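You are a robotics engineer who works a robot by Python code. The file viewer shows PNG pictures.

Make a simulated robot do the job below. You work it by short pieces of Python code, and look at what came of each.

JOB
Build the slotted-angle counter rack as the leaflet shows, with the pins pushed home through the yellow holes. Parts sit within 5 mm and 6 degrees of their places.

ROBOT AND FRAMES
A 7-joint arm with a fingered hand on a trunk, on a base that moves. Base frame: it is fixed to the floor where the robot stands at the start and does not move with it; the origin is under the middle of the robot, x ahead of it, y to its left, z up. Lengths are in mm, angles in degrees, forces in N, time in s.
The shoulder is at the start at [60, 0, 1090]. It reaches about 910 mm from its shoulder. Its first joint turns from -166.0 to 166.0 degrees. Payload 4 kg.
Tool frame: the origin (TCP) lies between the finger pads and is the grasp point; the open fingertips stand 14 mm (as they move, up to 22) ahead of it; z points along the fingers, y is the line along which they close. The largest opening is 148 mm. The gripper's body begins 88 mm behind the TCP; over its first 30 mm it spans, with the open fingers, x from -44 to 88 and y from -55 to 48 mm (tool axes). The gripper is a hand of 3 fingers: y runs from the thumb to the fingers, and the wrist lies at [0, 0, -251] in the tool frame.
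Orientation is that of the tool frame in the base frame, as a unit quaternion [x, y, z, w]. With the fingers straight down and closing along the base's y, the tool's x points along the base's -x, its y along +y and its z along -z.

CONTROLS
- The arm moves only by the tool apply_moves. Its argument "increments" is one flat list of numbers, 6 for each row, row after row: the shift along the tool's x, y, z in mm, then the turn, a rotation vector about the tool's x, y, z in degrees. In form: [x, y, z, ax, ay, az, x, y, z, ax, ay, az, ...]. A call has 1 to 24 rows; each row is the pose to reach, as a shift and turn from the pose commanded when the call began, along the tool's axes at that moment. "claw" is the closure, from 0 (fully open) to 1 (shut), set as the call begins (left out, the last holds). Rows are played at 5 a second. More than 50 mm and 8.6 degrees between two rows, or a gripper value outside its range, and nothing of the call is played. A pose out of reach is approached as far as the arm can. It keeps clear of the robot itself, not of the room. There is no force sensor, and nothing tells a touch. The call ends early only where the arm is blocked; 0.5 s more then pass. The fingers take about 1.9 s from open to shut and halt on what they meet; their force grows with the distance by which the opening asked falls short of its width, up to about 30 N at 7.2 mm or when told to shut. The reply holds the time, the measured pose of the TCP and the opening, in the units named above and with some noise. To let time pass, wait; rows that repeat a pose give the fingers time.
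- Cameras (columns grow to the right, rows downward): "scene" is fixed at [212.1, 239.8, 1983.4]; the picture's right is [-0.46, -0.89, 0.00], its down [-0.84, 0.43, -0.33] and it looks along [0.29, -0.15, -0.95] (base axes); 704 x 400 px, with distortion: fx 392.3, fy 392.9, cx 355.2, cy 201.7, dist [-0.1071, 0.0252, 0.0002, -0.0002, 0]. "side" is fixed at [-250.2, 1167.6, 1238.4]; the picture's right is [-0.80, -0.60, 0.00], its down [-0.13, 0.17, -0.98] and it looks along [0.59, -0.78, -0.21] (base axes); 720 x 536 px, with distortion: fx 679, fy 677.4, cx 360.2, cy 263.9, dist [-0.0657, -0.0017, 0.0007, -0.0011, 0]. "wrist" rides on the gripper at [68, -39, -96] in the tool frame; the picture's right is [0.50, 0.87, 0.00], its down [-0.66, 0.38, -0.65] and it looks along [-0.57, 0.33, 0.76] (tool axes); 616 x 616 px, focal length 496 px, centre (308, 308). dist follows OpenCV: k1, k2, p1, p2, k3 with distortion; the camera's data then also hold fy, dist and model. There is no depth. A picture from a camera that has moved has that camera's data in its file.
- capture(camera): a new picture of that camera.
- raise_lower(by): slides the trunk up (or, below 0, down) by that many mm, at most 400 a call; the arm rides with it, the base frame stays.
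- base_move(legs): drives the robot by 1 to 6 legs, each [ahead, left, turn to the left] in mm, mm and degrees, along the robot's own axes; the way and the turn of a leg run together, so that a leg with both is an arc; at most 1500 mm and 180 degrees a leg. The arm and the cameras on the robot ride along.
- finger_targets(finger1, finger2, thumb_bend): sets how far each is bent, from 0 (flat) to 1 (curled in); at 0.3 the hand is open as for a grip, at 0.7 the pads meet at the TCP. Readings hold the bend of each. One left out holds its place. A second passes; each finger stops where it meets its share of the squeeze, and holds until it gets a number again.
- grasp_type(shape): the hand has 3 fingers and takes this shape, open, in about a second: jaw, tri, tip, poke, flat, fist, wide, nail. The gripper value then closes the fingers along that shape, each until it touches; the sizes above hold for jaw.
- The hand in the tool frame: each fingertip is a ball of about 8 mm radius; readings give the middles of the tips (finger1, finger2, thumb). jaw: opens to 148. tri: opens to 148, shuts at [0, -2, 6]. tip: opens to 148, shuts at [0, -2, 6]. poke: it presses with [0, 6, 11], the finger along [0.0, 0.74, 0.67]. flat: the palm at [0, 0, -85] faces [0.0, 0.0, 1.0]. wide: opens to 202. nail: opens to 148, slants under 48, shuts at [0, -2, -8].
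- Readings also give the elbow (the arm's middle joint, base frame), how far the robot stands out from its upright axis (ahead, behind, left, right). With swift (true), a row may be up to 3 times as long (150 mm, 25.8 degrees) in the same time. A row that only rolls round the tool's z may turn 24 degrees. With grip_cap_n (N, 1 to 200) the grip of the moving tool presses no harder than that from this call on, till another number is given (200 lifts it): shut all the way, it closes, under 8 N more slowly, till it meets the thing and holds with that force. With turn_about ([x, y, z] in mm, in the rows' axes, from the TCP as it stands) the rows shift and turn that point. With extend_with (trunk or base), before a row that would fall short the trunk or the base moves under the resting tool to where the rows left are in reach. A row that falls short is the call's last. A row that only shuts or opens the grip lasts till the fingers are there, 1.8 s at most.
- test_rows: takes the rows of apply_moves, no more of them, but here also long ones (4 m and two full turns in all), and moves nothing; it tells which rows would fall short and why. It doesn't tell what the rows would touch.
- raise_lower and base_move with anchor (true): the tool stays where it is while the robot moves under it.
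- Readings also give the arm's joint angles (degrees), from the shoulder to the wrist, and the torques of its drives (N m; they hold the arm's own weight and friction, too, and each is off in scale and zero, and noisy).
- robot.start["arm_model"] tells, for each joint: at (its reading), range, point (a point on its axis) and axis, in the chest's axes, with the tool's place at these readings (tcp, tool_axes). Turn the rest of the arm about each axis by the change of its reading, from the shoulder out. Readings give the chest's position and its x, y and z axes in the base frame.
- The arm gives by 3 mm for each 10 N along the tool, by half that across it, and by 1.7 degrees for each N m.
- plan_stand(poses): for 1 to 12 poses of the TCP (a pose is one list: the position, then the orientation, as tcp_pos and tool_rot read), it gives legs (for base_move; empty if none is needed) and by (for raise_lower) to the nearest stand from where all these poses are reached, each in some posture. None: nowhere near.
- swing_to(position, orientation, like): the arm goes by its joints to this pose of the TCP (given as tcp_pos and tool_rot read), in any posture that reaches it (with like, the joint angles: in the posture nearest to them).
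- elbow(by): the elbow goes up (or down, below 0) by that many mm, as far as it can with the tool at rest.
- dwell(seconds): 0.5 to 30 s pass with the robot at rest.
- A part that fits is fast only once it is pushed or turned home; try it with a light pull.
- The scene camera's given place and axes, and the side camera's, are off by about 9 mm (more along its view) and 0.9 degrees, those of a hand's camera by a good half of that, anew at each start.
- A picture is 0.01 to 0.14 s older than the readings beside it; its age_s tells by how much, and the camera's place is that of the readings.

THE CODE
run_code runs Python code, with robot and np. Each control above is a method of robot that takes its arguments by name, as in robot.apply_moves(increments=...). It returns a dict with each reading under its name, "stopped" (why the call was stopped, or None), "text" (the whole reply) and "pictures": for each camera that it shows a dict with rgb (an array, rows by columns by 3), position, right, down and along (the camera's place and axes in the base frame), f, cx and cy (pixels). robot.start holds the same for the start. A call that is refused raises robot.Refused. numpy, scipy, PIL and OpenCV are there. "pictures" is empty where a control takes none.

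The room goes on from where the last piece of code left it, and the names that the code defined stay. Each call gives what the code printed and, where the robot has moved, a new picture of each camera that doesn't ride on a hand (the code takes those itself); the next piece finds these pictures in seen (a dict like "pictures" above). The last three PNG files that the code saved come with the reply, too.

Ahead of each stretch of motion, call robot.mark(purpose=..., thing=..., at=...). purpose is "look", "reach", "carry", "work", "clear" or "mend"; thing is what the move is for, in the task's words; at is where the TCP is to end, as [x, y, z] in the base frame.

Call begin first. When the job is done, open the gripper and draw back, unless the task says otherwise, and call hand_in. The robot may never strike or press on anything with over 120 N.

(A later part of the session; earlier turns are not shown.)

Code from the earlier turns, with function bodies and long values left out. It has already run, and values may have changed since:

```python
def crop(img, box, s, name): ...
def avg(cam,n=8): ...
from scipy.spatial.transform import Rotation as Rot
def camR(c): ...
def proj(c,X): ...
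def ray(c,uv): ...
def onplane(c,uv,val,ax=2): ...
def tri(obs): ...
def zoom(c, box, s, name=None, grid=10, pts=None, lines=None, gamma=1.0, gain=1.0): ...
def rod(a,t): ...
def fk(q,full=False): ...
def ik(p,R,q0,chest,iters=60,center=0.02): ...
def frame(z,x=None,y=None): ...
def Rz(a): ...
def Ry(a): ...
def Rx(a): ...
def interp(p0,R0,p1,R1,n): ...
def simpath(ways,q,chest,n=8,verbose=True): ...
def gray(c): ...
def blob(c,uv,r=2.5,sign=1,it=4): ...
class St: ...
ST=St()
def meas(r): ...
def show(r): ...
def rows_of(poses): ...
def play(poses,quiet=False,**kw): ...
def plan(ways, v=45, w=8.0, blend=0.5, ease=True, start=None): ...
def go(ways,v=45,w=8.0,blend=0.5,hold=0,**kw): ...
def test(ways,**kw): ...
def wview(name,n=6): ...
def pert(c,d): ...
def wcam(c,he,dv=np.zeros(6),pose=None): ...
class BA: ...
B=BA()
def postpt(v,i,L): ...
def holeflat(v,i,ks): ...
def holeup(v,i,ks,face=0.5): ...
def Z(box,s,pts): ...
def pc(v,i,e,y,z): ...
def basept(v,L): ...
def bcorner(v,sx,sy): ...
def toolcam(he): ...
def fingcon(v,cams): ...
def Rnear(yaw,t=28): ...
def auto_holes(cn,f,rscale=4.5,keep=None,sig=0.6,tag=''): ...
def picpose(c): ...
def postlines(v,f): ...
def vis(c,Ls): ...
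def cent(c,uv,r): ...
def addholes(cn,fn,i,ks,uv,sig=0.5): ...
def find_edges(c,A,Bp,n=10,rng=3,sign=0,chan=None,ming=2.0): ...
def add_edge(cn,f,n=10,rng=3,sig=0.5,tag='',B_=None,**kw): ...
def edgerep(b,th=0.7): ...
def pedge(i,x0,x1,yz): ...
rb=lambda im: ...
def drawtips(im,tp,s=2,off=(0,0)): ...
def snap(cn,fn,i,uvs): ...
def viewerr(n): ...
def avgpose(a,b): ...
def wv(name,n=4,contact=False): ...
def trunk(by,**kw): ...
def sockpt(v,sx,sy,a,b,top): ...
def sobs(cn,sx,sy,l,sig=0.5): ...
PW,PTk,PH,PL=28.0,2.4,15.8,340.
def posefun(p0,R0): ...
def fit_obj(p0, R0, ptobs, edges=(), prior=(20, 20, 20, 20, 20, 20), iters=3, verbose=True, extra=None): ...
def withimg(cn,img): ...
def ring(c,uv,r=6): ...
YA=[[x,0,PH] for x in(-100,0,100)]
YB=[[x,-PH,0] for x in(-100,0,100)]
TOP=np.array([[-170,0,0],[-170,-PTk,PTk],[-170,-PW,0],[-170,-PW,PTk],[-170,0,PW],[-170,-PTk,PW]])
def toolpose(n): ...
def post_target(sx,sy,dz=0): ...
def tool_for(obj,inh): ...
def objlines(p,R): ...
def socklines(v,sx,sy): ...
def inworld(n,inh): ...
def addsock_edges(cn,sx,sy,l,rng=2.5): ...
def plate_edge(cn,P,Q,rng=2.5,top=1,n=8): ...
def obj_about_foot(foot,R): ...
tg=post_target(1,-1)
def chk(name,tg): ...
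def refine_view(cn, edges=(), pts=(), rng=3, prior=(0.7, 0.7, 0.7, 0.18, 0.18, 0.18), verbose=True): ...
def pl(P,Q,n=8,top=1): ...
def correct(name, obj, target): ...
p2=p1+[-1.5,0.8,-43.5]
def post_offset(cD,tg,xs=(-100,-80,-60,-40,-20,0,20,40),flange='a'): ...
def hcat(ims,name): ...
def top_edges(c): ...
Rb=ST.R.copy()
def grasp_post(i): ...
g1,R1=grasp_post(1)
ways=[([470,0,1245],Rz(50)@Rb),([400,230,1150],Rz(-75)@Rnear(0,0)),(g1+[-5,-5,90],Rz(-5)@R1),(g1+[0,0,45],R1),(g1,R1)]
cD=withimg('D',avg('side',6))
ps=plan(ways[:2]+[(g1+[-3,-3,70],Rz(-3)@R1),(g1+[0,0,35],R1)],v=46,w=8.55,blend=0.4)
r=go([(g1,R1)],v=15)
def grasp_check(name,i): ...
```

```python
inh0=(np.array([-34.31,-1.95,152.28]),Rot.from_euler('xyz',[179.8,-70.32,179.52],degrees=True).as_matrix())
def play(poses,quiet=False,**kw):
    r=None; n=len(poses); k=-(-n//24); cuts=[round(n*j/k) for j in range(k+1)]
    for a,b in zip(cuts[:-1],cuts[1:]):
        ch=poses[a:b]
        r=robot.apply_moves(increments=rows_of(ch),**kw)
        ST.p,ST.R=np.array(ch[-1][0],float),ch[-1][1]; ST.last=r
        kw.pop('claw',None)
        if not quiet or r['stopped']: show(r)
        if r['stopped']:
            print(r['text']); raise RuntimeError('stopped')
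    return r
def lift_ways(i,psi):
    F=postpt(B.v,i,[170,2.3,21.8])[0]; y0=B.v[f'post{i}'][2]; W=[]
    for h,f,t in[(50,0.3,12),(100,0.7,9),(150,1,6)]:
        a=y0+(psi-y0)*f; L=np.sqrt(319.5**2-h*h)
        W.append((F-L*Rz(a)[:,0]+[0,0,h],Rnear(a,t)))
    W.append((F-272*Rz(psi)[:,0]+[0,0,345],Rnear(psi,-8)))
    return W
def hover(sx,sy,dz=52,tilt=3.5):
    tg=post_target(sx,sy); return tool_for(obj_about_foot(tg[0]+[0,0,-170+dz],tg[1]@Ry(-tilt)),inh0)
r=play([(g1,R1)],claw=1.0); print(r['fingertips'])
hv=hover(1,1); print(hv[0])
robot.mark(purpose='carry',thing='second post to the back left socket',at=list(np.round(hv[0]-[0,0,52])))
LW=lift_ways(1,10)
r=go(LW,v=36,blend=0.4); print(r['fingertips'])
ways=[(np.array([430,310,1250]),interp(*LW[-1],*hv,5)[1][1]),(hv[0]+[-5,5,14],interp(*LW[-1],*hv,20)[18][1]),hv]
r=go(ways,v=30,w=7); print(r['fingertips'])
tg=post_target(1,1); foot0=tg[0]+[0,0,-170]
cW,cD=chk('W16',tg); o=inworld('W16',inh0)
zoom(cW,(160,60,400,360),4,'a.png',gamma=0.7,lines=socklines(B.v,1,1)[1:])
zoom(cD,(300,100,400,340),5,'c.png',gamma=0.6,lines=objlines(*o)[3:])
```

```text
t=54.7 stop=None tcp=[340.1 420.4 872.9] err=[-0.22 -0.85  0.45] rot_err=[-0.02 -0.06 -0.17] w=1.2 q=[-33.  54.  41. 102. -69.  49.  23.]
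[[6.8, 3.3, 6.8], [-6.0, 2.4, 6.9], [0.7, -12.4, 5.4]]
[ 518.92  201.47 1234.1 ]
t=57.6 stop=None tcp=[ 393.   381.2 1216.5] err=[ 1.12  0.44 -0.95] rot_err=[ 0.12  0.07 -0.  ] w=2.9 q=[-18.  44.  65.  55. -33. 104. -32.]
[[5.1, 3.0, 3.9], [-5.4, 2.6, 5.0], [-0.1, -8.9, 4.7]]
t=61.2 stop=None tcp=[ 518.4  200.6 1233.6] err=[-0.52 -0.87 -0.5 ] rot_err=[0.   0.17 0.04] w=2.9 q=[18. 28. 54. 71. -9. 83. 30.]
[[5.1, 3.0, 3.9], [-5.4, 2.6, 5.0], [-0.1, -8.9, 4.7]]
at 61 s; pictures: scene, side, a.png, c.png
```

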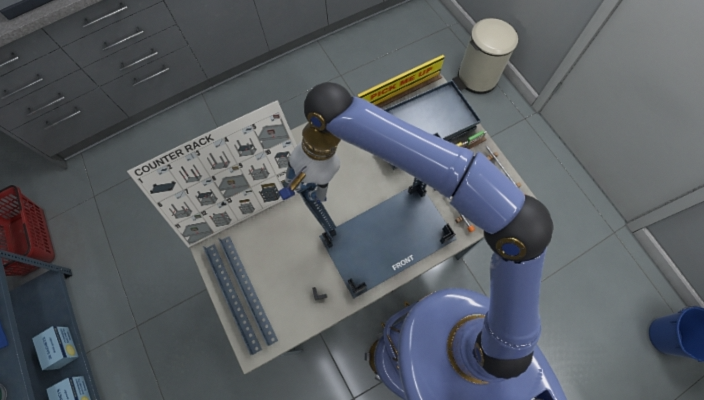

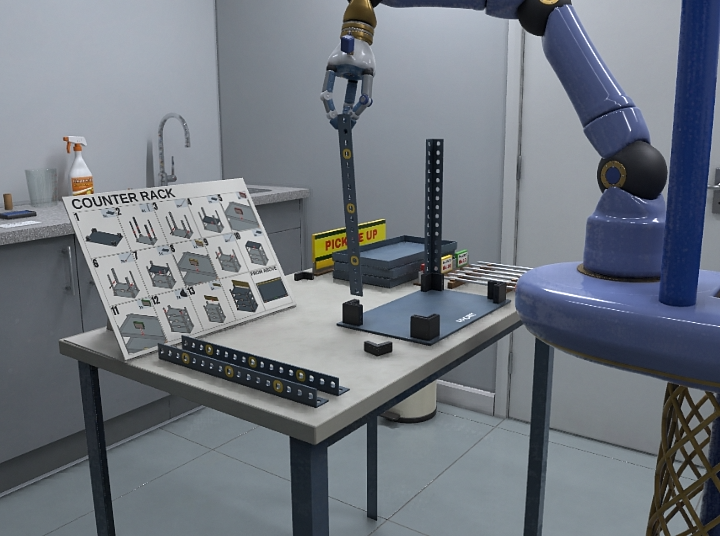

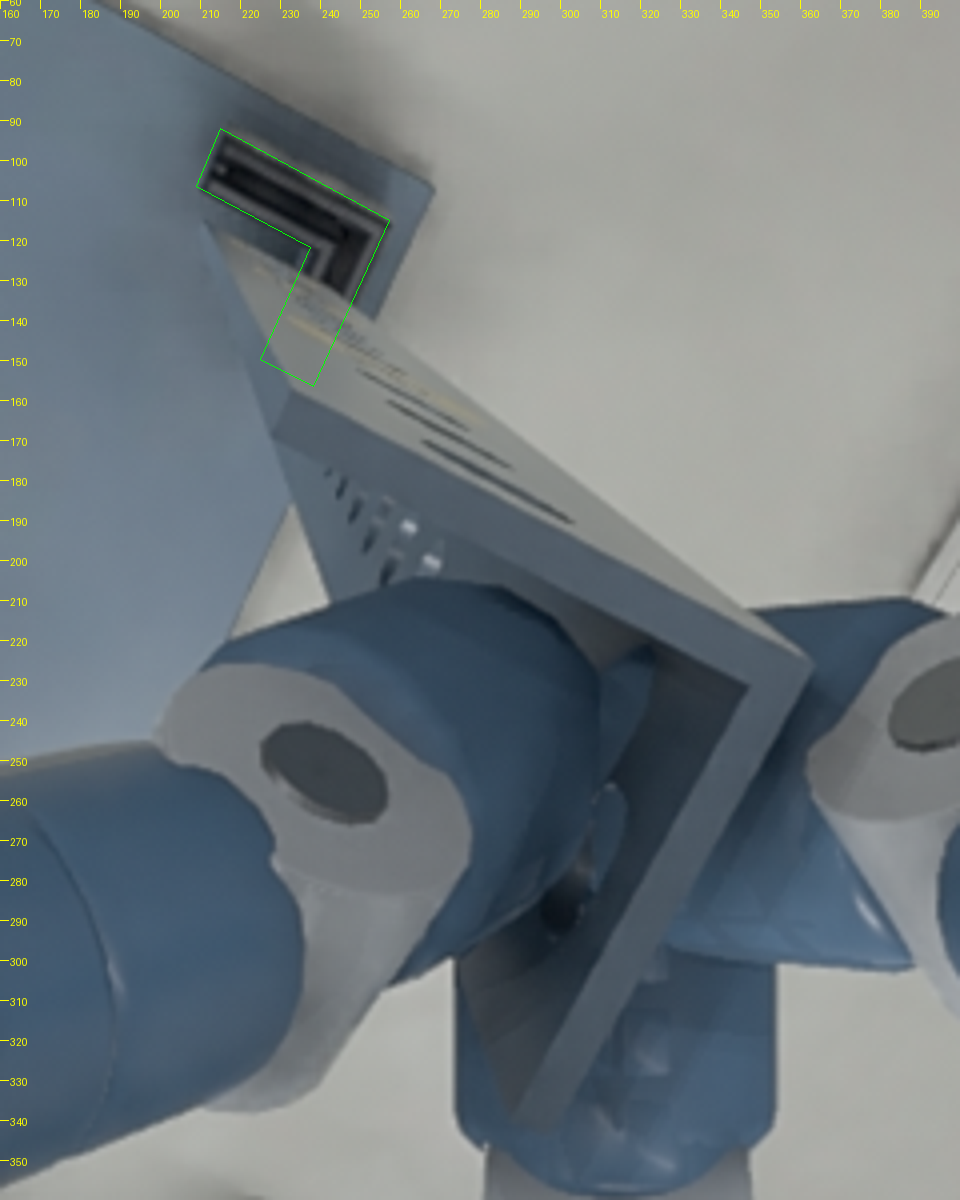

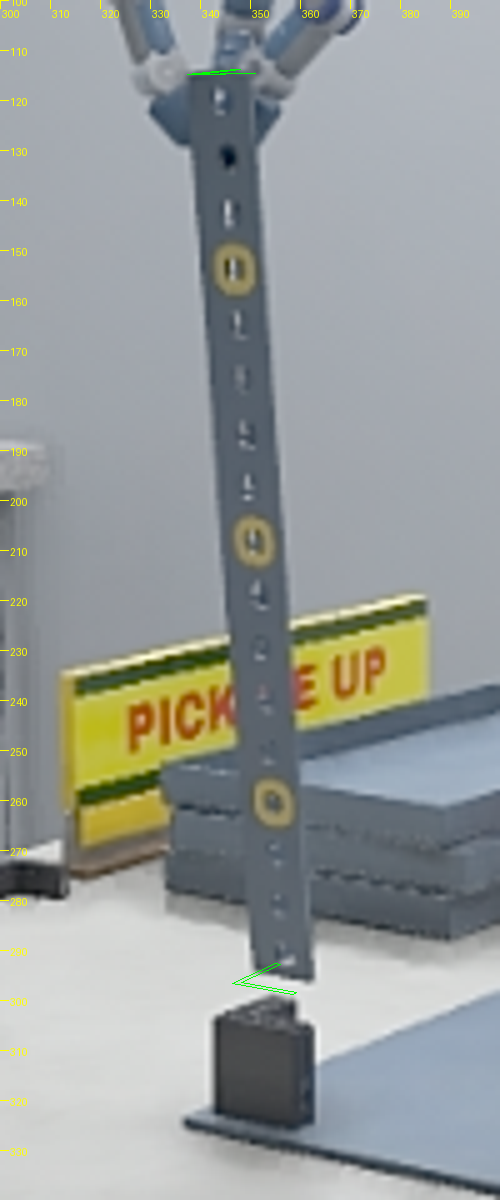

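```python
def plate_reg(name,sx,sy,ex=(0.97,0.75),ey=(0.97,0.5),pts=()):
    c=B.cam(name); loc=Rz(B.v['base'][2]).T@(c['position']-basept(B.v,[0,0,0])[0]); bd=B.v['bd']
    E=[pl((sx*ex[0],sy),(sx*ex[1],sy),6,top=0 if sy*loc[1]>bd[1] else 1),pl((sx,sy*ey[0]),(sx,sy*ey[1]),6,top=0 if sx*loc[0]>bd[0] else 1)]
    return refine_view(name,E,pts)
def fit_post(name,cW,cD,o,top=None,low=None,rings=None):
    P=[]
    if top is not None: P.append((cW,TOP[:len(top)],top,1.2))
    if low is not None: P.append((cW,low[0],low[1],0.4))
    if rings is not None: P.append((cD,rings[0],rings[1],0.5))
    pP,RP=fit_obj(o[0],o[1],P)
    foot=pP+RP@[170,0,0]; print('foot err',foot-foot0,'axis',RP[:,0]*100,'yaw err',np.degrees(np.arcsin(np.cross(tg[1][:,1],RP[:,1])[2])).round(2))
    pt_,Rt=toolpose(name); print('grip in post',RP.T@(pt_+Rt@[0,-3,5]-pP))
    return (pP,RP),(Rt.T@(pP-pt_),Rt.T@RP)
cW=plate_reg('W16',1,1,ex=(0.97,0.4),ey=(0.98,0.87))
bx=(160,60)
obj,inh=fit_post('W16',cW,cD,o,top=Z(bx,4,[(812,660),(750,686),(293,388),(272,438),(549,1135),(508,1110)]),low=([[170,-PW,0]],Z(bx,4,[(206,220)])),rings=(YB,np.array([ring(cD,p,6) for p in Z((300,100),5,[(234,268),(254,541),(273,802)])])))
def aim(name,obj,tilt,dz=44):
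    t1=obj_about_foot(foot0+[0,0,dz],tg[1]@Ry(-tilt)); return correct(name,obj,t1)
r=go([aim('W16',obj,2.0)],v=6,w=2,hold=2)
cW,cD=chk('W17',tg); o=inworld('W17',inh); cW=plate_reg('W17',1,1,ex=(0.97,0.4),ey=(0.98,0.9)); o=inworld('W17',inh)
zoom(cW,(185,95,275,185),12,'a.png',gamma=0.55)
zoom(cW,(185,95,275,185),12,'b.png',gamma=0.55,lines=socklines(B.v,1,1)[1:]+objlines(*post_target(1,1,44))[4:])
print('pred foot',o[0]+o[1]@[170,0,0]-foot0, proj(cW,[o[0]+o[1]@x for x in([170,-PW,0],[170,0,0],[170,-PTk,PW])]))
```

```text
vedge 6 -0.0 0.33; vedge 6 0.01 0.13;
view delta [-0.25 -0.03 -0.02 -0.01  0.12 -0.01]
pts 6 mean [0.03 0.09] max 1.59
pts 1 mean [0.01 0.  ] max 0.01
pts 3 mean [0.09 0.12] max 0.27
sd [0.17 0.21 0.4  0.06 0.06 0.31]
foot err [ -1.54 -11.41  53.16] axis [ -0.47  -9.06 -99.59] yaw err -1.11
grip in post [-149.15   -1.48   15.74]
t=62.3 stop=None tcp=[ 519.3  196.  1226. ] err=[0.32 1.19 0.86] rot_err=[-0.    0.17  0.2 ] w=2.9 q=[23. 28. 56. 75. -5. 79. 26.]
 vedge 6 -0.0 0.25; vedge 6 0.01 0.14;
view delta [-0.26 -0.04 -0.03 -0.02  0.12  0.03]
pred foot [ 0.36  1.02 44.71] [[211.51 115.  ]
 [243.19 132.43]
 [225.86 162.45]]
at 62 s; pictures: scene, side, a.png, b.png
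```

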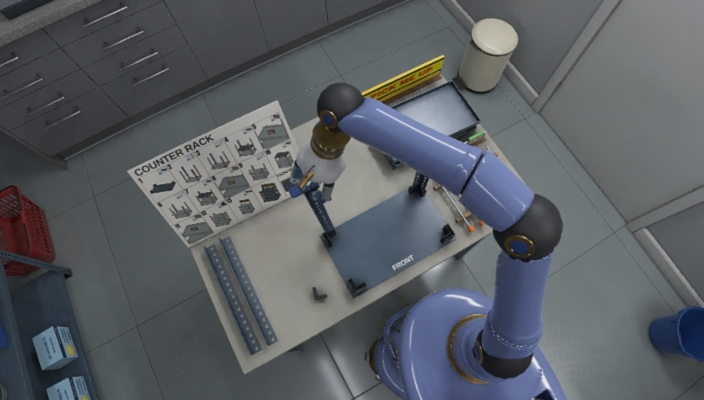

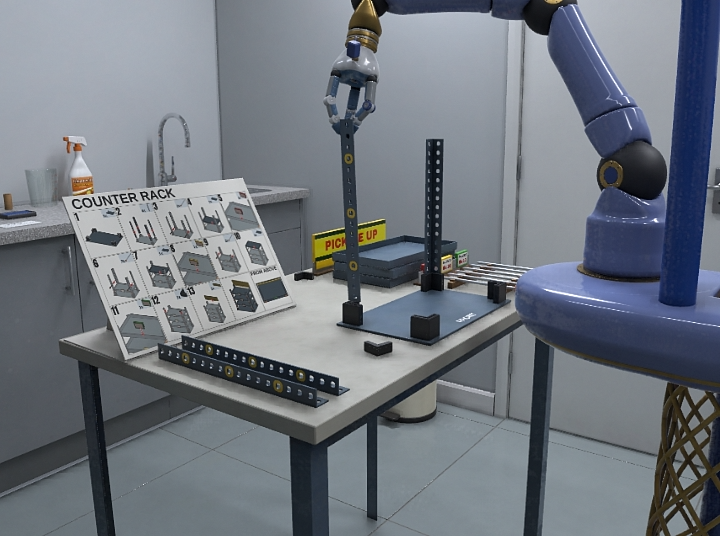

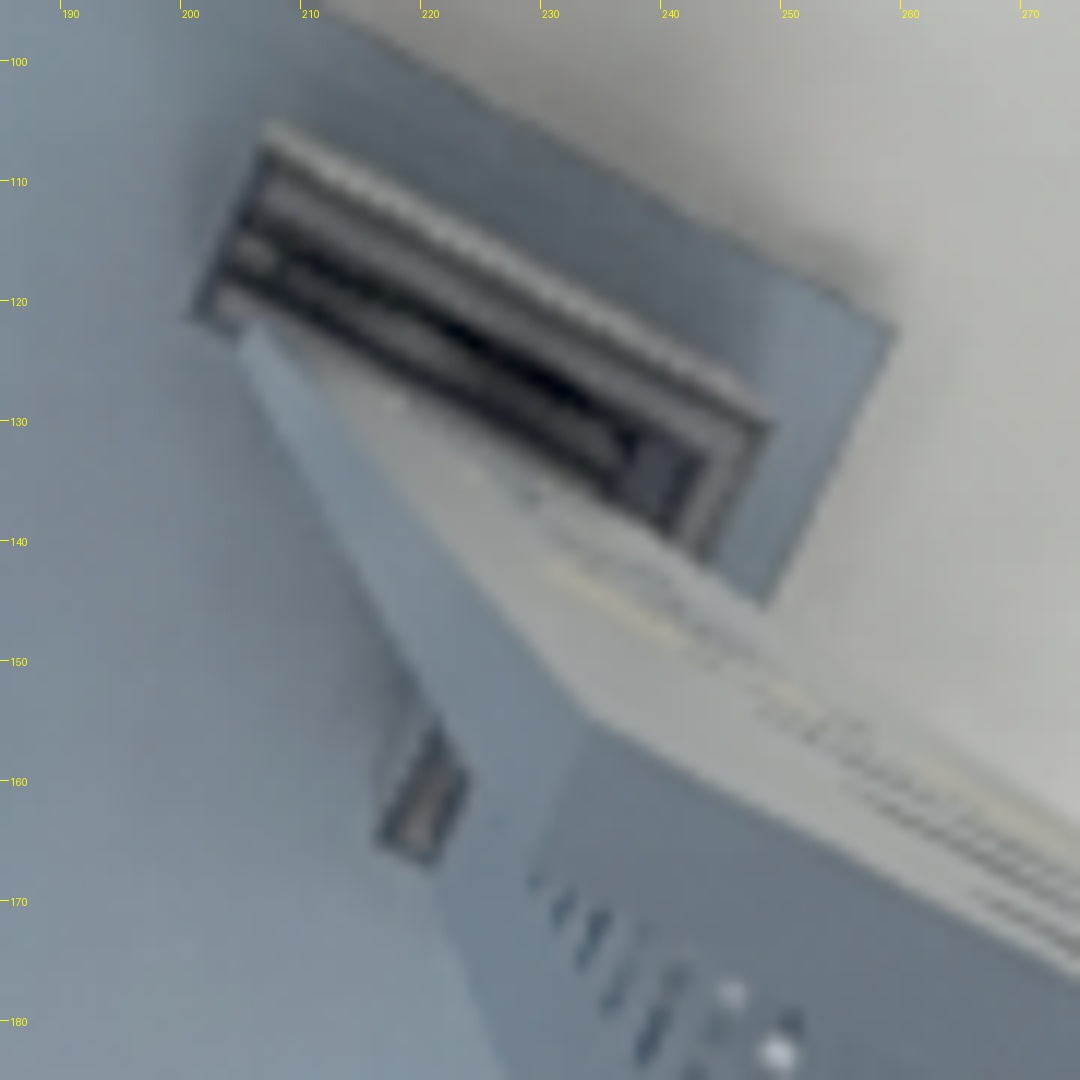

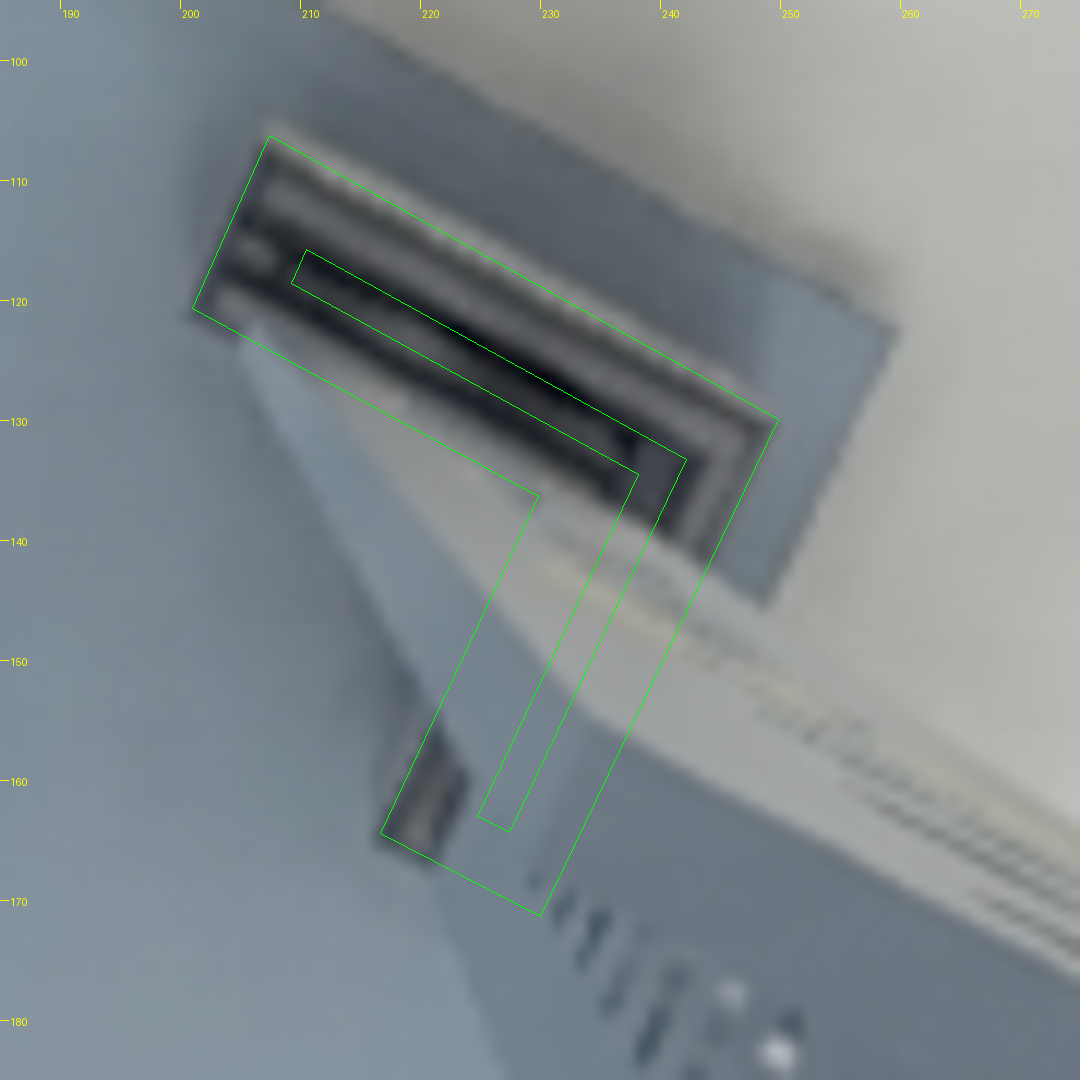

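```python
def foot_shift(cW,uv,L,dz=44):
    X=post_target(*SK,dz); T=X[0]+X[1]@np.array(L,float); A=onplane(cW,uv,T[2]); print('foot off by',A-T); return T-A
SK=(1,1)
d=foot_shift(cW,(206.5,121.7),[170,-PW,0],44.7); d2=foot_shift(cW,(220.9,167.8),[170,-PTk,PW],46.2)
r=go([(ST.p+d+[0,0,-1.5],ST.R)],v=2.5,hold=2)
cW,cD=chk('W18',tg); cW=plate_reg('W18',1,1,ex=(0.97,0.4),ey=(0.98,0.9))
a=zoom(cW,(190,100,265,180),10,gamma=0.55); b=zoom(cW,(190,100,265,180),10,gamma=0.55,lines=socklines(B.v,1,1)[1:]+objlines(*post_target(1,1,43))[4:]); hcat([a,b],'a.png')
```

```text
foot off by [-0.86 -5.54  0.  ]
foot off by [-1.26 -4.76  0.  ]
t=63.5 stop=None tcp=[ 518.7  200.1 1222.8] err=[-1.14 -0.25 -0.84] rot_err=[-0.    0.17  0.2 ] w=2.9 q=[22. 28. 55. 75. -6. 79. 27.]
 vedge 6 0.0 0.25; vedge 6 0.01 0.14;
view delta [-0.17  0.05 -0.02  0.02  0.07  0.  ]
at 64 s; pictures: scene, side, a.png
```

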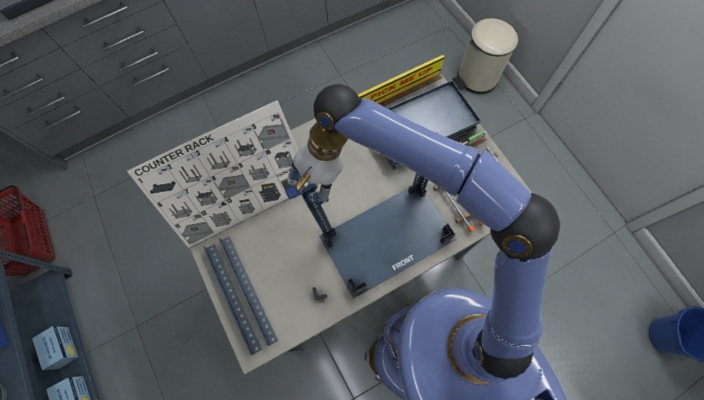

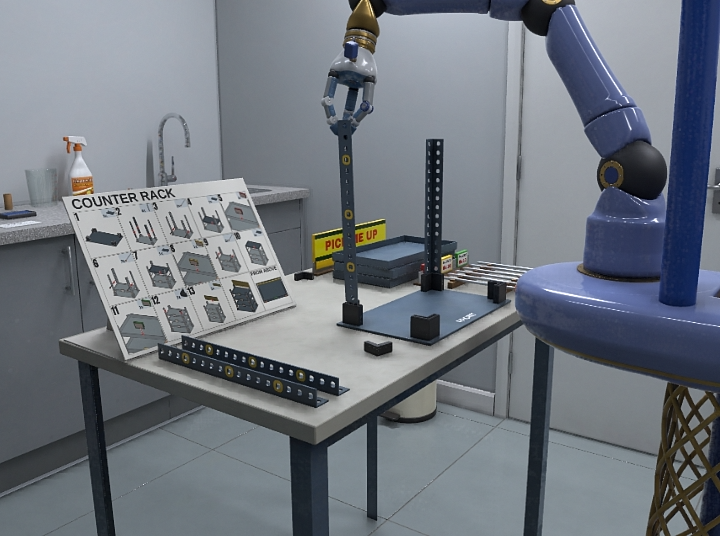

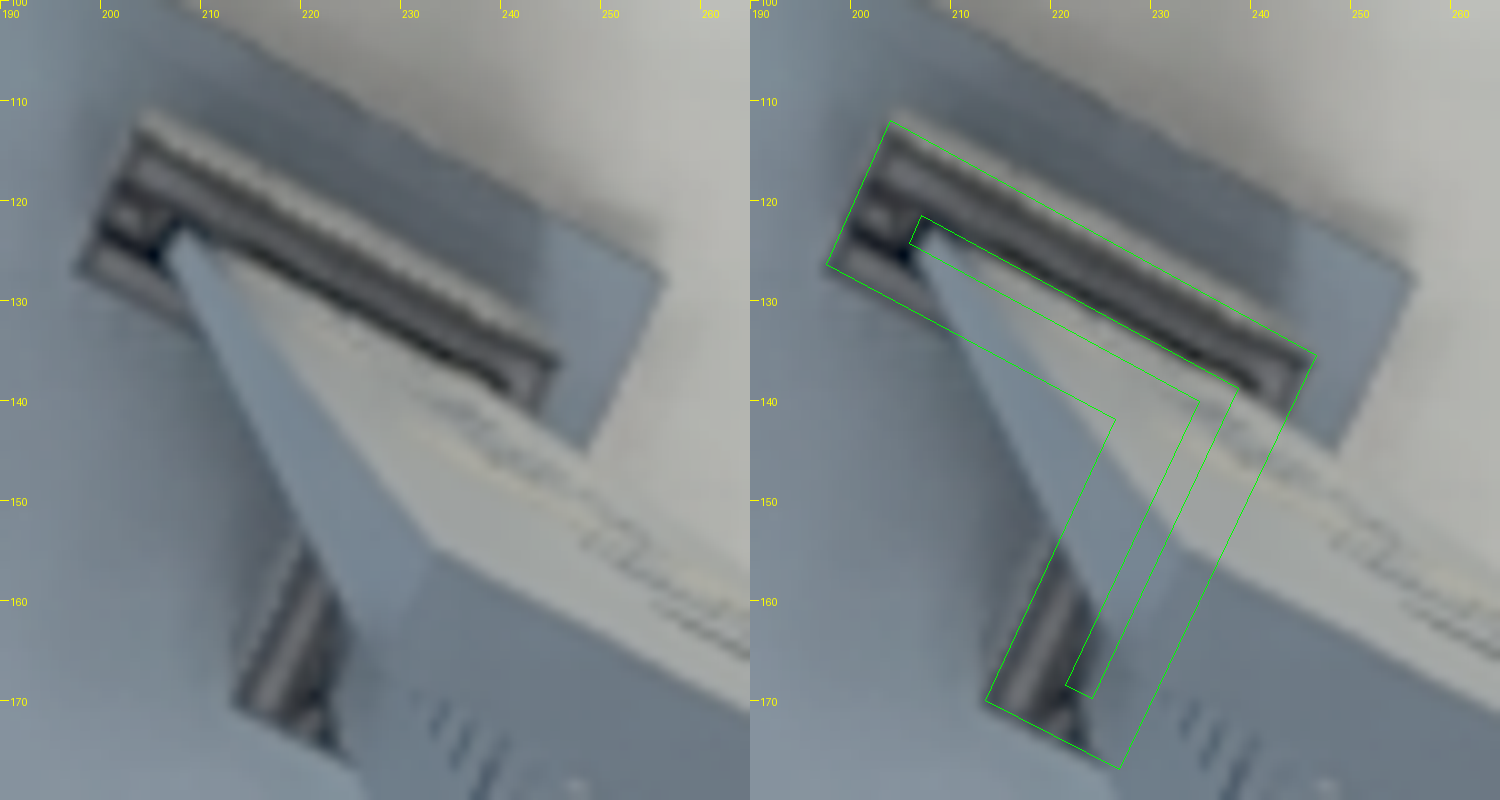

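```python
def lag(r): return r['tcp_pos'][2]-ST.p[2]
def seat(d,dz_now,tilt_now,inh):
    p1=ST.p+d; R=ST.R.copy()
    r=go([(p1+[0,0,-1],R),(p1+[0,0,-11],R)],v=4,blend=0)
    if lag(r)>2.0: print('RESISTANCE'); return False
    # plumb: move the top over the foot
    sh=tg[1][:,2]*np.sin(np.radians(tilt_now))*319
    pe=p1+sh+[0,0,-dz_now+0.3]
    r=go([(p1+sh*0.75+[0,0,-16],R),(p1+sh+[0,0,-24],R),(pe+[0,0,4],R)],v=7,blend=0.3)
    if lag(r)>2.5: print('RESISTANCE 2'); return False
    r=go([(pe+[0,0,-4.5],R)],v=5); print(r['joint torques'])
    return True
robot.mark(purpose='work',thing='seat the second post in its socket',at=[519,184,1180])
d=foot_shift(cW,(208.3,122.5),[170,-PW,0],43)*[0.9,0.2,0]
ok=seat(d,43,3.0,inh)
cW,cD=chk('W19',tg)
print(np.array([ring(cD,p,6)-p for p in proj(cD,tg[0]+np.array(YB)@tg[1].T)]))
zoom(cD,(300,100,400,340),4,'c.png',gamma=0.6,lines=objlines(*tg))
```

```text
foot off by [ 1.08 -0.19  0.  ]
t=64.8 stop=None tcp=[ 518.   200.6 1213.1] err=[-0.86  0.22  0.46] rot_err=[-0.    0.17  0.2 ] w=2.9 q=[22. 28. 55. 77. -6. 77. 26.]
t=66.5 stop=None tcp=[ 518.7  184.3 1183.8] err=[-0.6   0.61 -1.14] rot_err=[-0.    0.17  0.2 ] w=2.9 q=[25. 28. 55. 82. -5. 73. 24.]
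t=67.4 stop=None tcp=[ 516.8  183.4 1179.1] err=[-2.5  -0.29  2.66] rot_err=[ 0.18 -0.13  0.07] w=2.9 q=[26. 28. 55. 84. -5. 72. 23.]
[-0.04, -15.74, 2.02, -3.97, -0.01, 0.15, -0.12]
[[-0.09  0.22]
 [ 0.05  0.2 ]
 [ 0.13  0.09]]
at 67 s; pictures: scene, side, c.png
```

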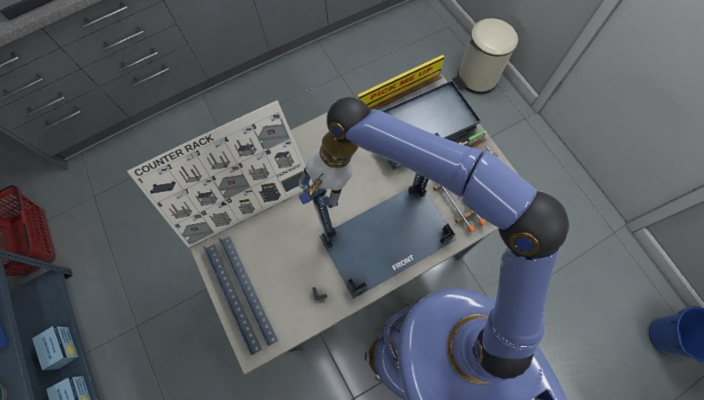

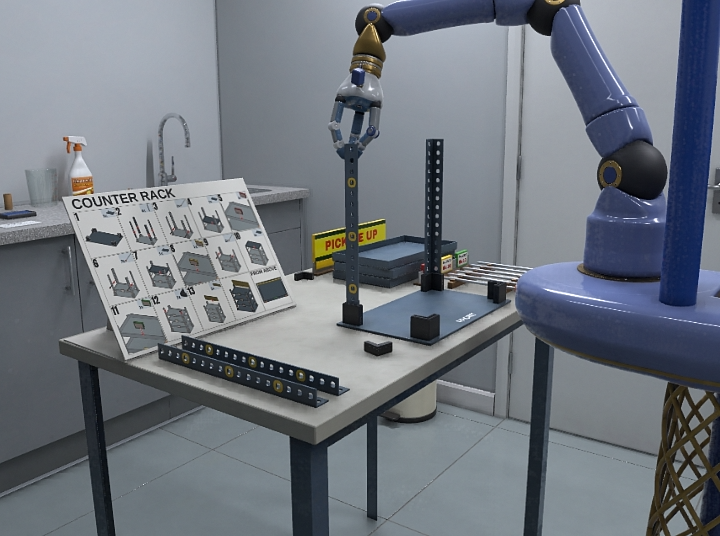

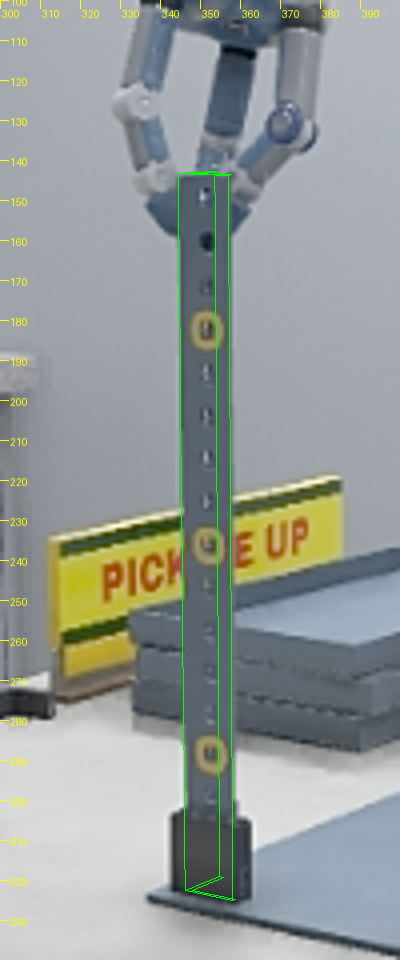

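```python
def release_post():
    robot.mark(purpose='clear',thing='seated post',at=list(np.round(ST.p+[0,0,55])))
    p=ST.p+[0,0,3.5]; r=play([(p,ST.R)]*4,claw=0.85); return p,ST.R.copy()
pb,Rb=release_post()
g1,R1=grasp_post(2)
robot.mark(purpose='reach',thing='third post',at=list(np.round(g1)))
ways=[(pb+[0,-3,55],Rb),(pb+[-50,70,65],interp(pb,Rb,g1,R1,5)[0][1]),(g1+[0,-10,110],interp(pb,Rb,g1,R1,10)[8][1]),(g1+[0,0,50],R1),(g1+[0,0,25],R1)]
ps=plan(ways,v=42,w=8.3,blend=0.35); print(len(ps)); print(np.round([p for p,R in ps[:4]]-pb,1))
ps+=[(g1+[0,0,11],R1),(g1+[0,0,3],R1),(g1,R1)]
r=play(ps)
grasp_check('W20',2)
hv=hover(-1,-1); LW=lift_ways(2,22)
ways=[(np.array([370,280,1252]),Rz(35)@Rnear(0,-14)),(np.array([350,50,1255]),Rz(70)@Rnear(0,-16)),(hv[0]+[0,5,14],hv[1]),hv]
q=simpath(LW+ways,ST.last['joint angles'],np.array(ST.last['chest position']))
t=test(LW+ways)
```

```text
t=68.7 stop=None tcp=[ 517.1  183.6 1178.7] err=[-2.2  -0.09 -1.24] rot_err=[0.   0.01 0.18] w=22.1 q=[25. 28. 54. 83. -5. 72. 23.]
15
[[ -0.   -1.1  20.9]
 [ -8.8   9.9  55.8]
 [-30.7  41.9  61.1]
 [-51.6  72.8  58. ]]
t=72.7 stop=None tcp=[336.8 474.6 872.5] err=[-0.34 -1.19  0.05] rot_err=[-0.02 -0.17 -0.34] w=21.8 q=[-39.  58.  40.  89. -65.  53.  18.]
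[344. 442. 922.] q [-31.  50.  44.  97. -58.  51.   5.] worst 0.0 elbow [ 281.  164. 1348.] wrist [ 292.  435. 1168.]
[365. 401. 972.] q [-20.  43.  50. 101. -50.  53. -14.] worst 0.0 elbow [ 282.  111. 1381.] wrist [ 327.  390. 1220.]
[ 395.  378. 1022.] q [-13.  40.  53.  96. -41.  59. -32.] worst 0.0 elbow [ 281.   80. 1394.] wrist [ 371.  368. 1272.]
[ 404.  382. 1217.] q [-26.  41.  47.  50. -24. 105. -51.] worst 0.0 elbow [ 265.  130. 1387.] wrist [ 437.  395. 1466.]
[ 370.  280. 1252.] q [-16.  24.  39.  68. -11. 106. -73.] worst 0.0 elbow [ 213.   69. 1445.] wrist [ 420.  315. 1495.]
[ 350.   50. 1255.] q [  11.   -6.   28.  100.  -10.   95. -143.] worst 0.0 elbow [  63.   18. 1489.] wrist [ 374.  115. 1496.]
[ 343. -120. 1248.] q [ -44.  -19.  -41.  109.  -28.   87. -172.] worst 3.6 elbow [  17.  -75. 1478.] wrist [ 341.  -51. 1489.]
[ 343. -125. 1234.] q [ -77.  -38.  -55.  111.  -44.   99. -154.] worst 0.0 elbow [  48. -190. 1430.] wrist [ 341.  -56. 1475.]
every row is in reach
fingertips at the last pose, as now bent (base frame): [[333.0, -143.0, 1232.0], [332.0, -112.0, 1223.0], [361.0, -127.0, 1228.0]]
at 73 s; pictures: scene, side, a.png
```

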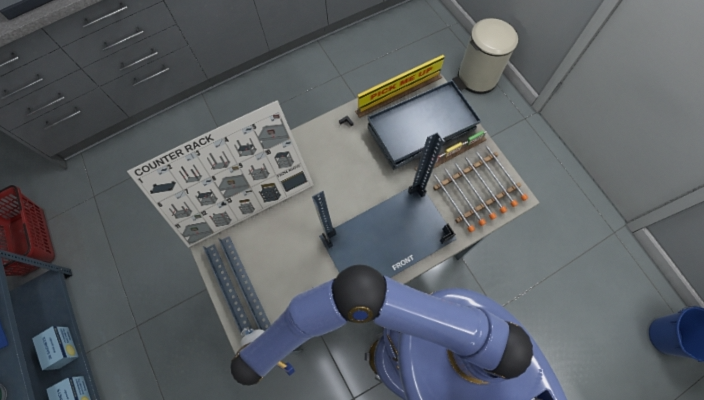

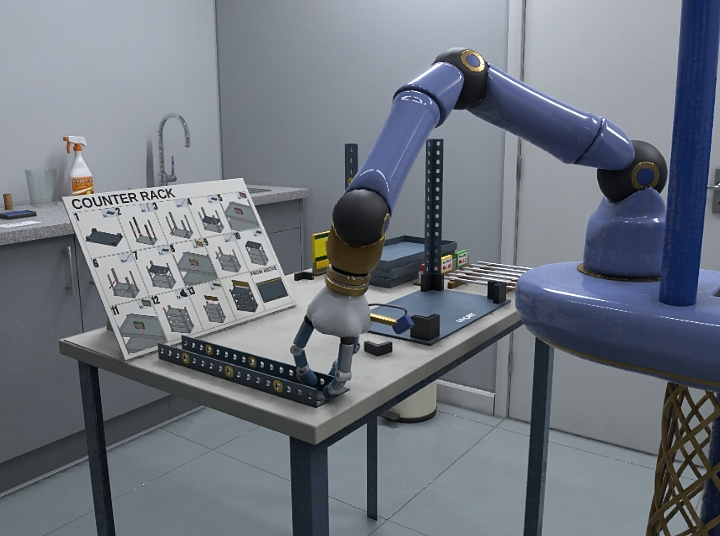

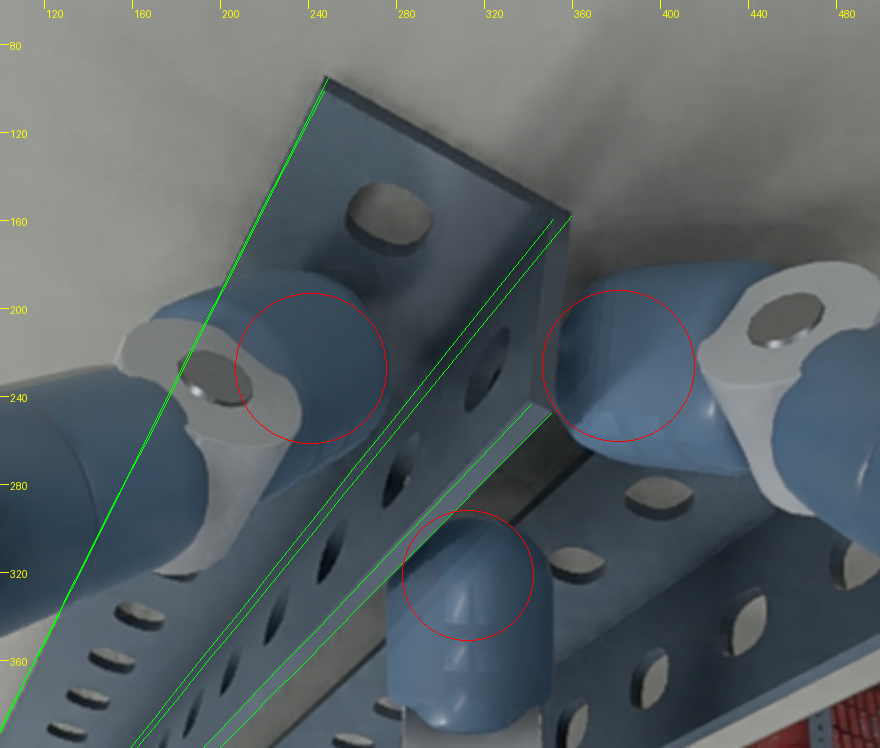

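```python
r=play([(g1,R1)],claw=1.0); print(r['fingertips'])
SK=(-1,-1); hv=hover(*SK,dz=50,tilt=2.0)
robot.mark(purpose='carry',thing='third post to the front right socket',at=list(np.round(hv[0]-[0,0,50])))
r=go(LW,v=36,blend=0.4); print(r['fingertips'])
ways=[(np.array([370,280,1252]),Rz(38)@Rnear(0,-14)),(np.array([350,50,1255]),Rz(72)@Rnear(0,-17)),(hv[0]+[0,8,16],hv[1]),hv]
r=go(ways,v=33,w=7); print(r['fingertips'])
tg=post_target(*SK); foot0=tg[0]+[0,0,-170]
cW,cD=chk('W21',tg); o=inworld('W21',inh0)
zoom(cW,(160,60,400,360),4,'a.png',gamma=0.7,lines=socklines(B.v,*SK)[1:])
zoom(cD,(460,90,550,320),5,'c.png',gamma=0.6,lines=objlines(*o)[3:])
```

```text
t=74.0 stop=None tcp=[336.8 474.6 872.4] err=[-0.34 -1.19 -0.05] rot_err=[-0.02 -0.17 -0.34] w=1.5 q=[-39.  58.  40.  89. -65.  53.  18.]
[[5.9, 4.2, 6.1], [-4.6, 3.2, 5.8], [0.2, -9.6, 6.0]]
t=76.9 stop=None tcp=[ 404.3  381.1 1217. ] err=[-0.05 -0.51 -0.45] rot_err=[0.36 0.13 0.05] w=2.1 q=[-20.  46.  65.  50. -36. 108. -45.]
[[4.1, 4.0, 3.6], [-4.3, 3.6, 4.6], [-0.1, -8.2, 5.0]]
t=80.8 stop=None tcp=[ 343.6 -115.6 1232.2] err=[1.04 1.23 0.19] rot_err=[0.35 0.05 0.17] w=2.1 q=[  96.   42.  126.  112.  -48.  104. -148.]
[[4.1, 4.0, 3.6], [-5.0, 3.4, 4.7], [-0.1, -8.2, 5.0]]
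at 81 s; pictures: scene, side, a.png, c.png
```

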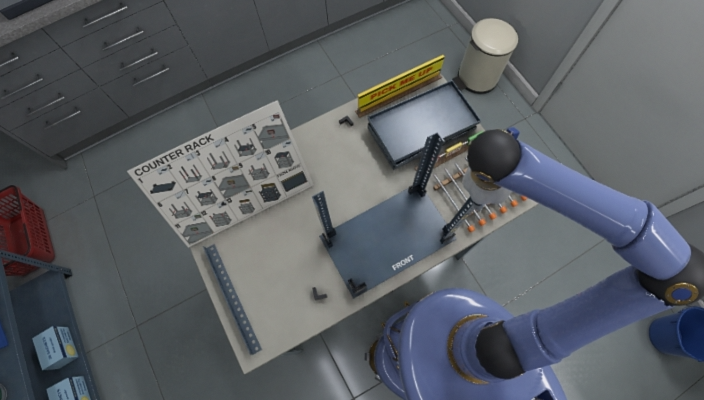

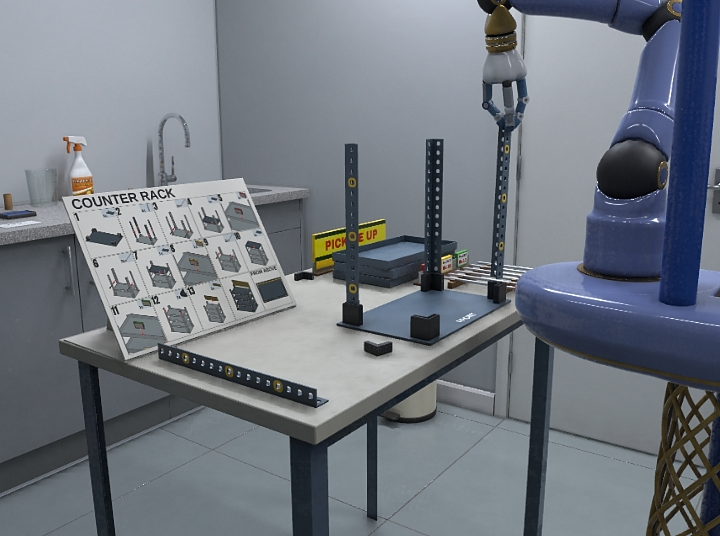

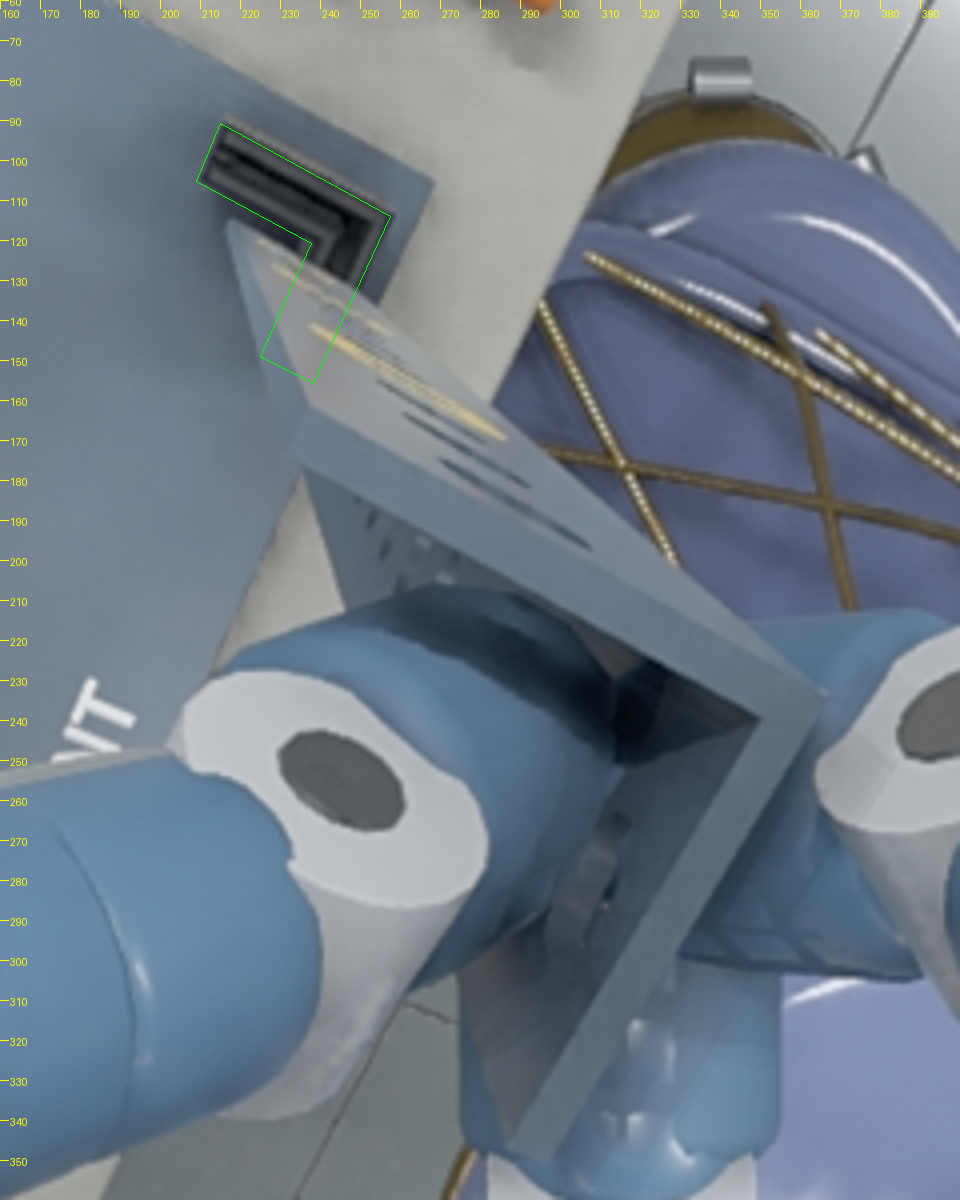

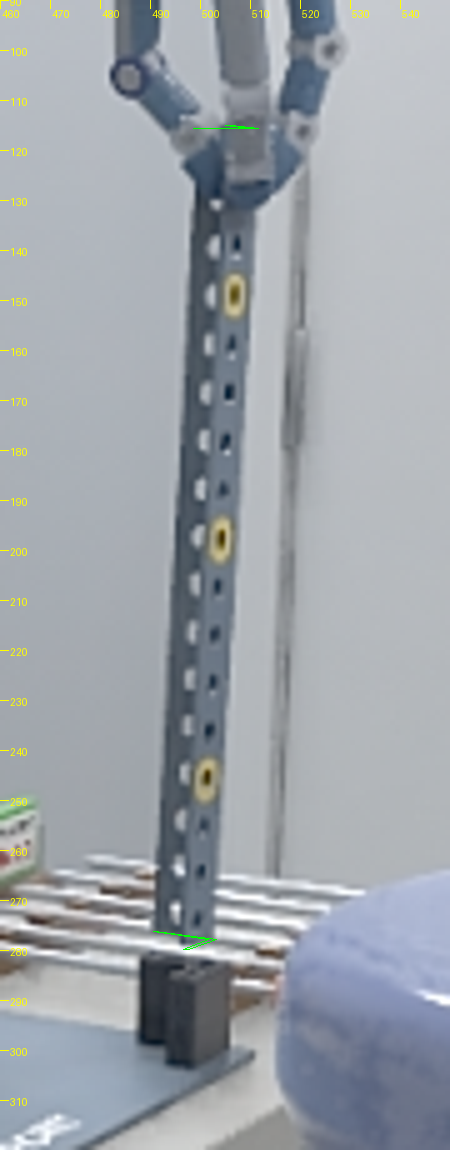

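```python
cW=plate_reg('W21',*SK,ex=(0.97,0.4),ey=(0.98,0.9))
obj,inh=fit_post('W21',cW,cD,o,top=Z(bx,4,[(828,692),(762,717),(307,404),(283,453),(551,1162),(506,1137)]),low=([[170,-PW,0]],Z(bx,4,[(233,218)])),rings=(YA,np.array([ring(cD,p,5.5) for p in Z((460,90),5,[(233,295),(220,539),(206,777)])])))
def pivot_angle(obj): return np.degrees(np.arcsin(obj[1][:,0]@tg[1][:,2]))
pa=pivot_angle(obj); print('pivot',pa)
r=go([aim('W21',obj,pa,43.5)],v=4,w=1.5,hold=2)
def aimpic(name):
    cW,cD=chk(name,tg); cW=plate_reg(name,*SK,**REG)
    u,v=proj(cW,post_target(*SK,43)[0]+[0,0,-170])[0]; bx=(int(u)-50,int(v)-38,int(u)+25,int(v)+42); print(bx)
    a=zoom(cW,bx,10,gamma=0.55); b=zoom(cW,bx,10,gamma=0.55,lines=socklines(B.v,*SK)[1:]+objlines(*post_target(*SK,43))[4:]); hcat([a,b],'a.png'); return cW,cD
REG=dict(ex=(0.97,0.4),ey=(0.98,0.9))
cW,cD=aimpic('W22')
```

```text
vedge 6 -0.01 0.13; vedge 6 0.01 0.14;
view delta [ 0.16  0.29 -0.01  0.14 -0.07  0.02]
pts 6 mean [-0.05 -0.04] max 1.04
pts 1 mean [-0.07  0.  ] max 0.07
pts 3 mean [ 0.18 -0.2 ] max 0.44
sd [0.17 0.21 0.41 0.06 0.06 0.32]
foot err [-3.59 11.24 52.6 ] axis [ -0.8    6.04 -99.81] yaw err -2.26
grip in post [-147.82   -2.17   15.09]
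pivot 3.476196820191234
t=82.3 stop=None tcp=[ 345.2 -127.8 1221.8] err=[ 1.76  0.39 -1.11] rot_err=[-0.09  0.11 -0.21] w=2.1 q=[  97.   44.  126.  114.  -50.  103. -150.]
 vedge 6 -0.01 0.14; vedge 6 -0.0 0.13;
view delta [-0.1   0.22  0.02  0.1   0.04  0.01]
(197, 96, 272, 176)
at 82 s; pictures: scene, side, a.png
```

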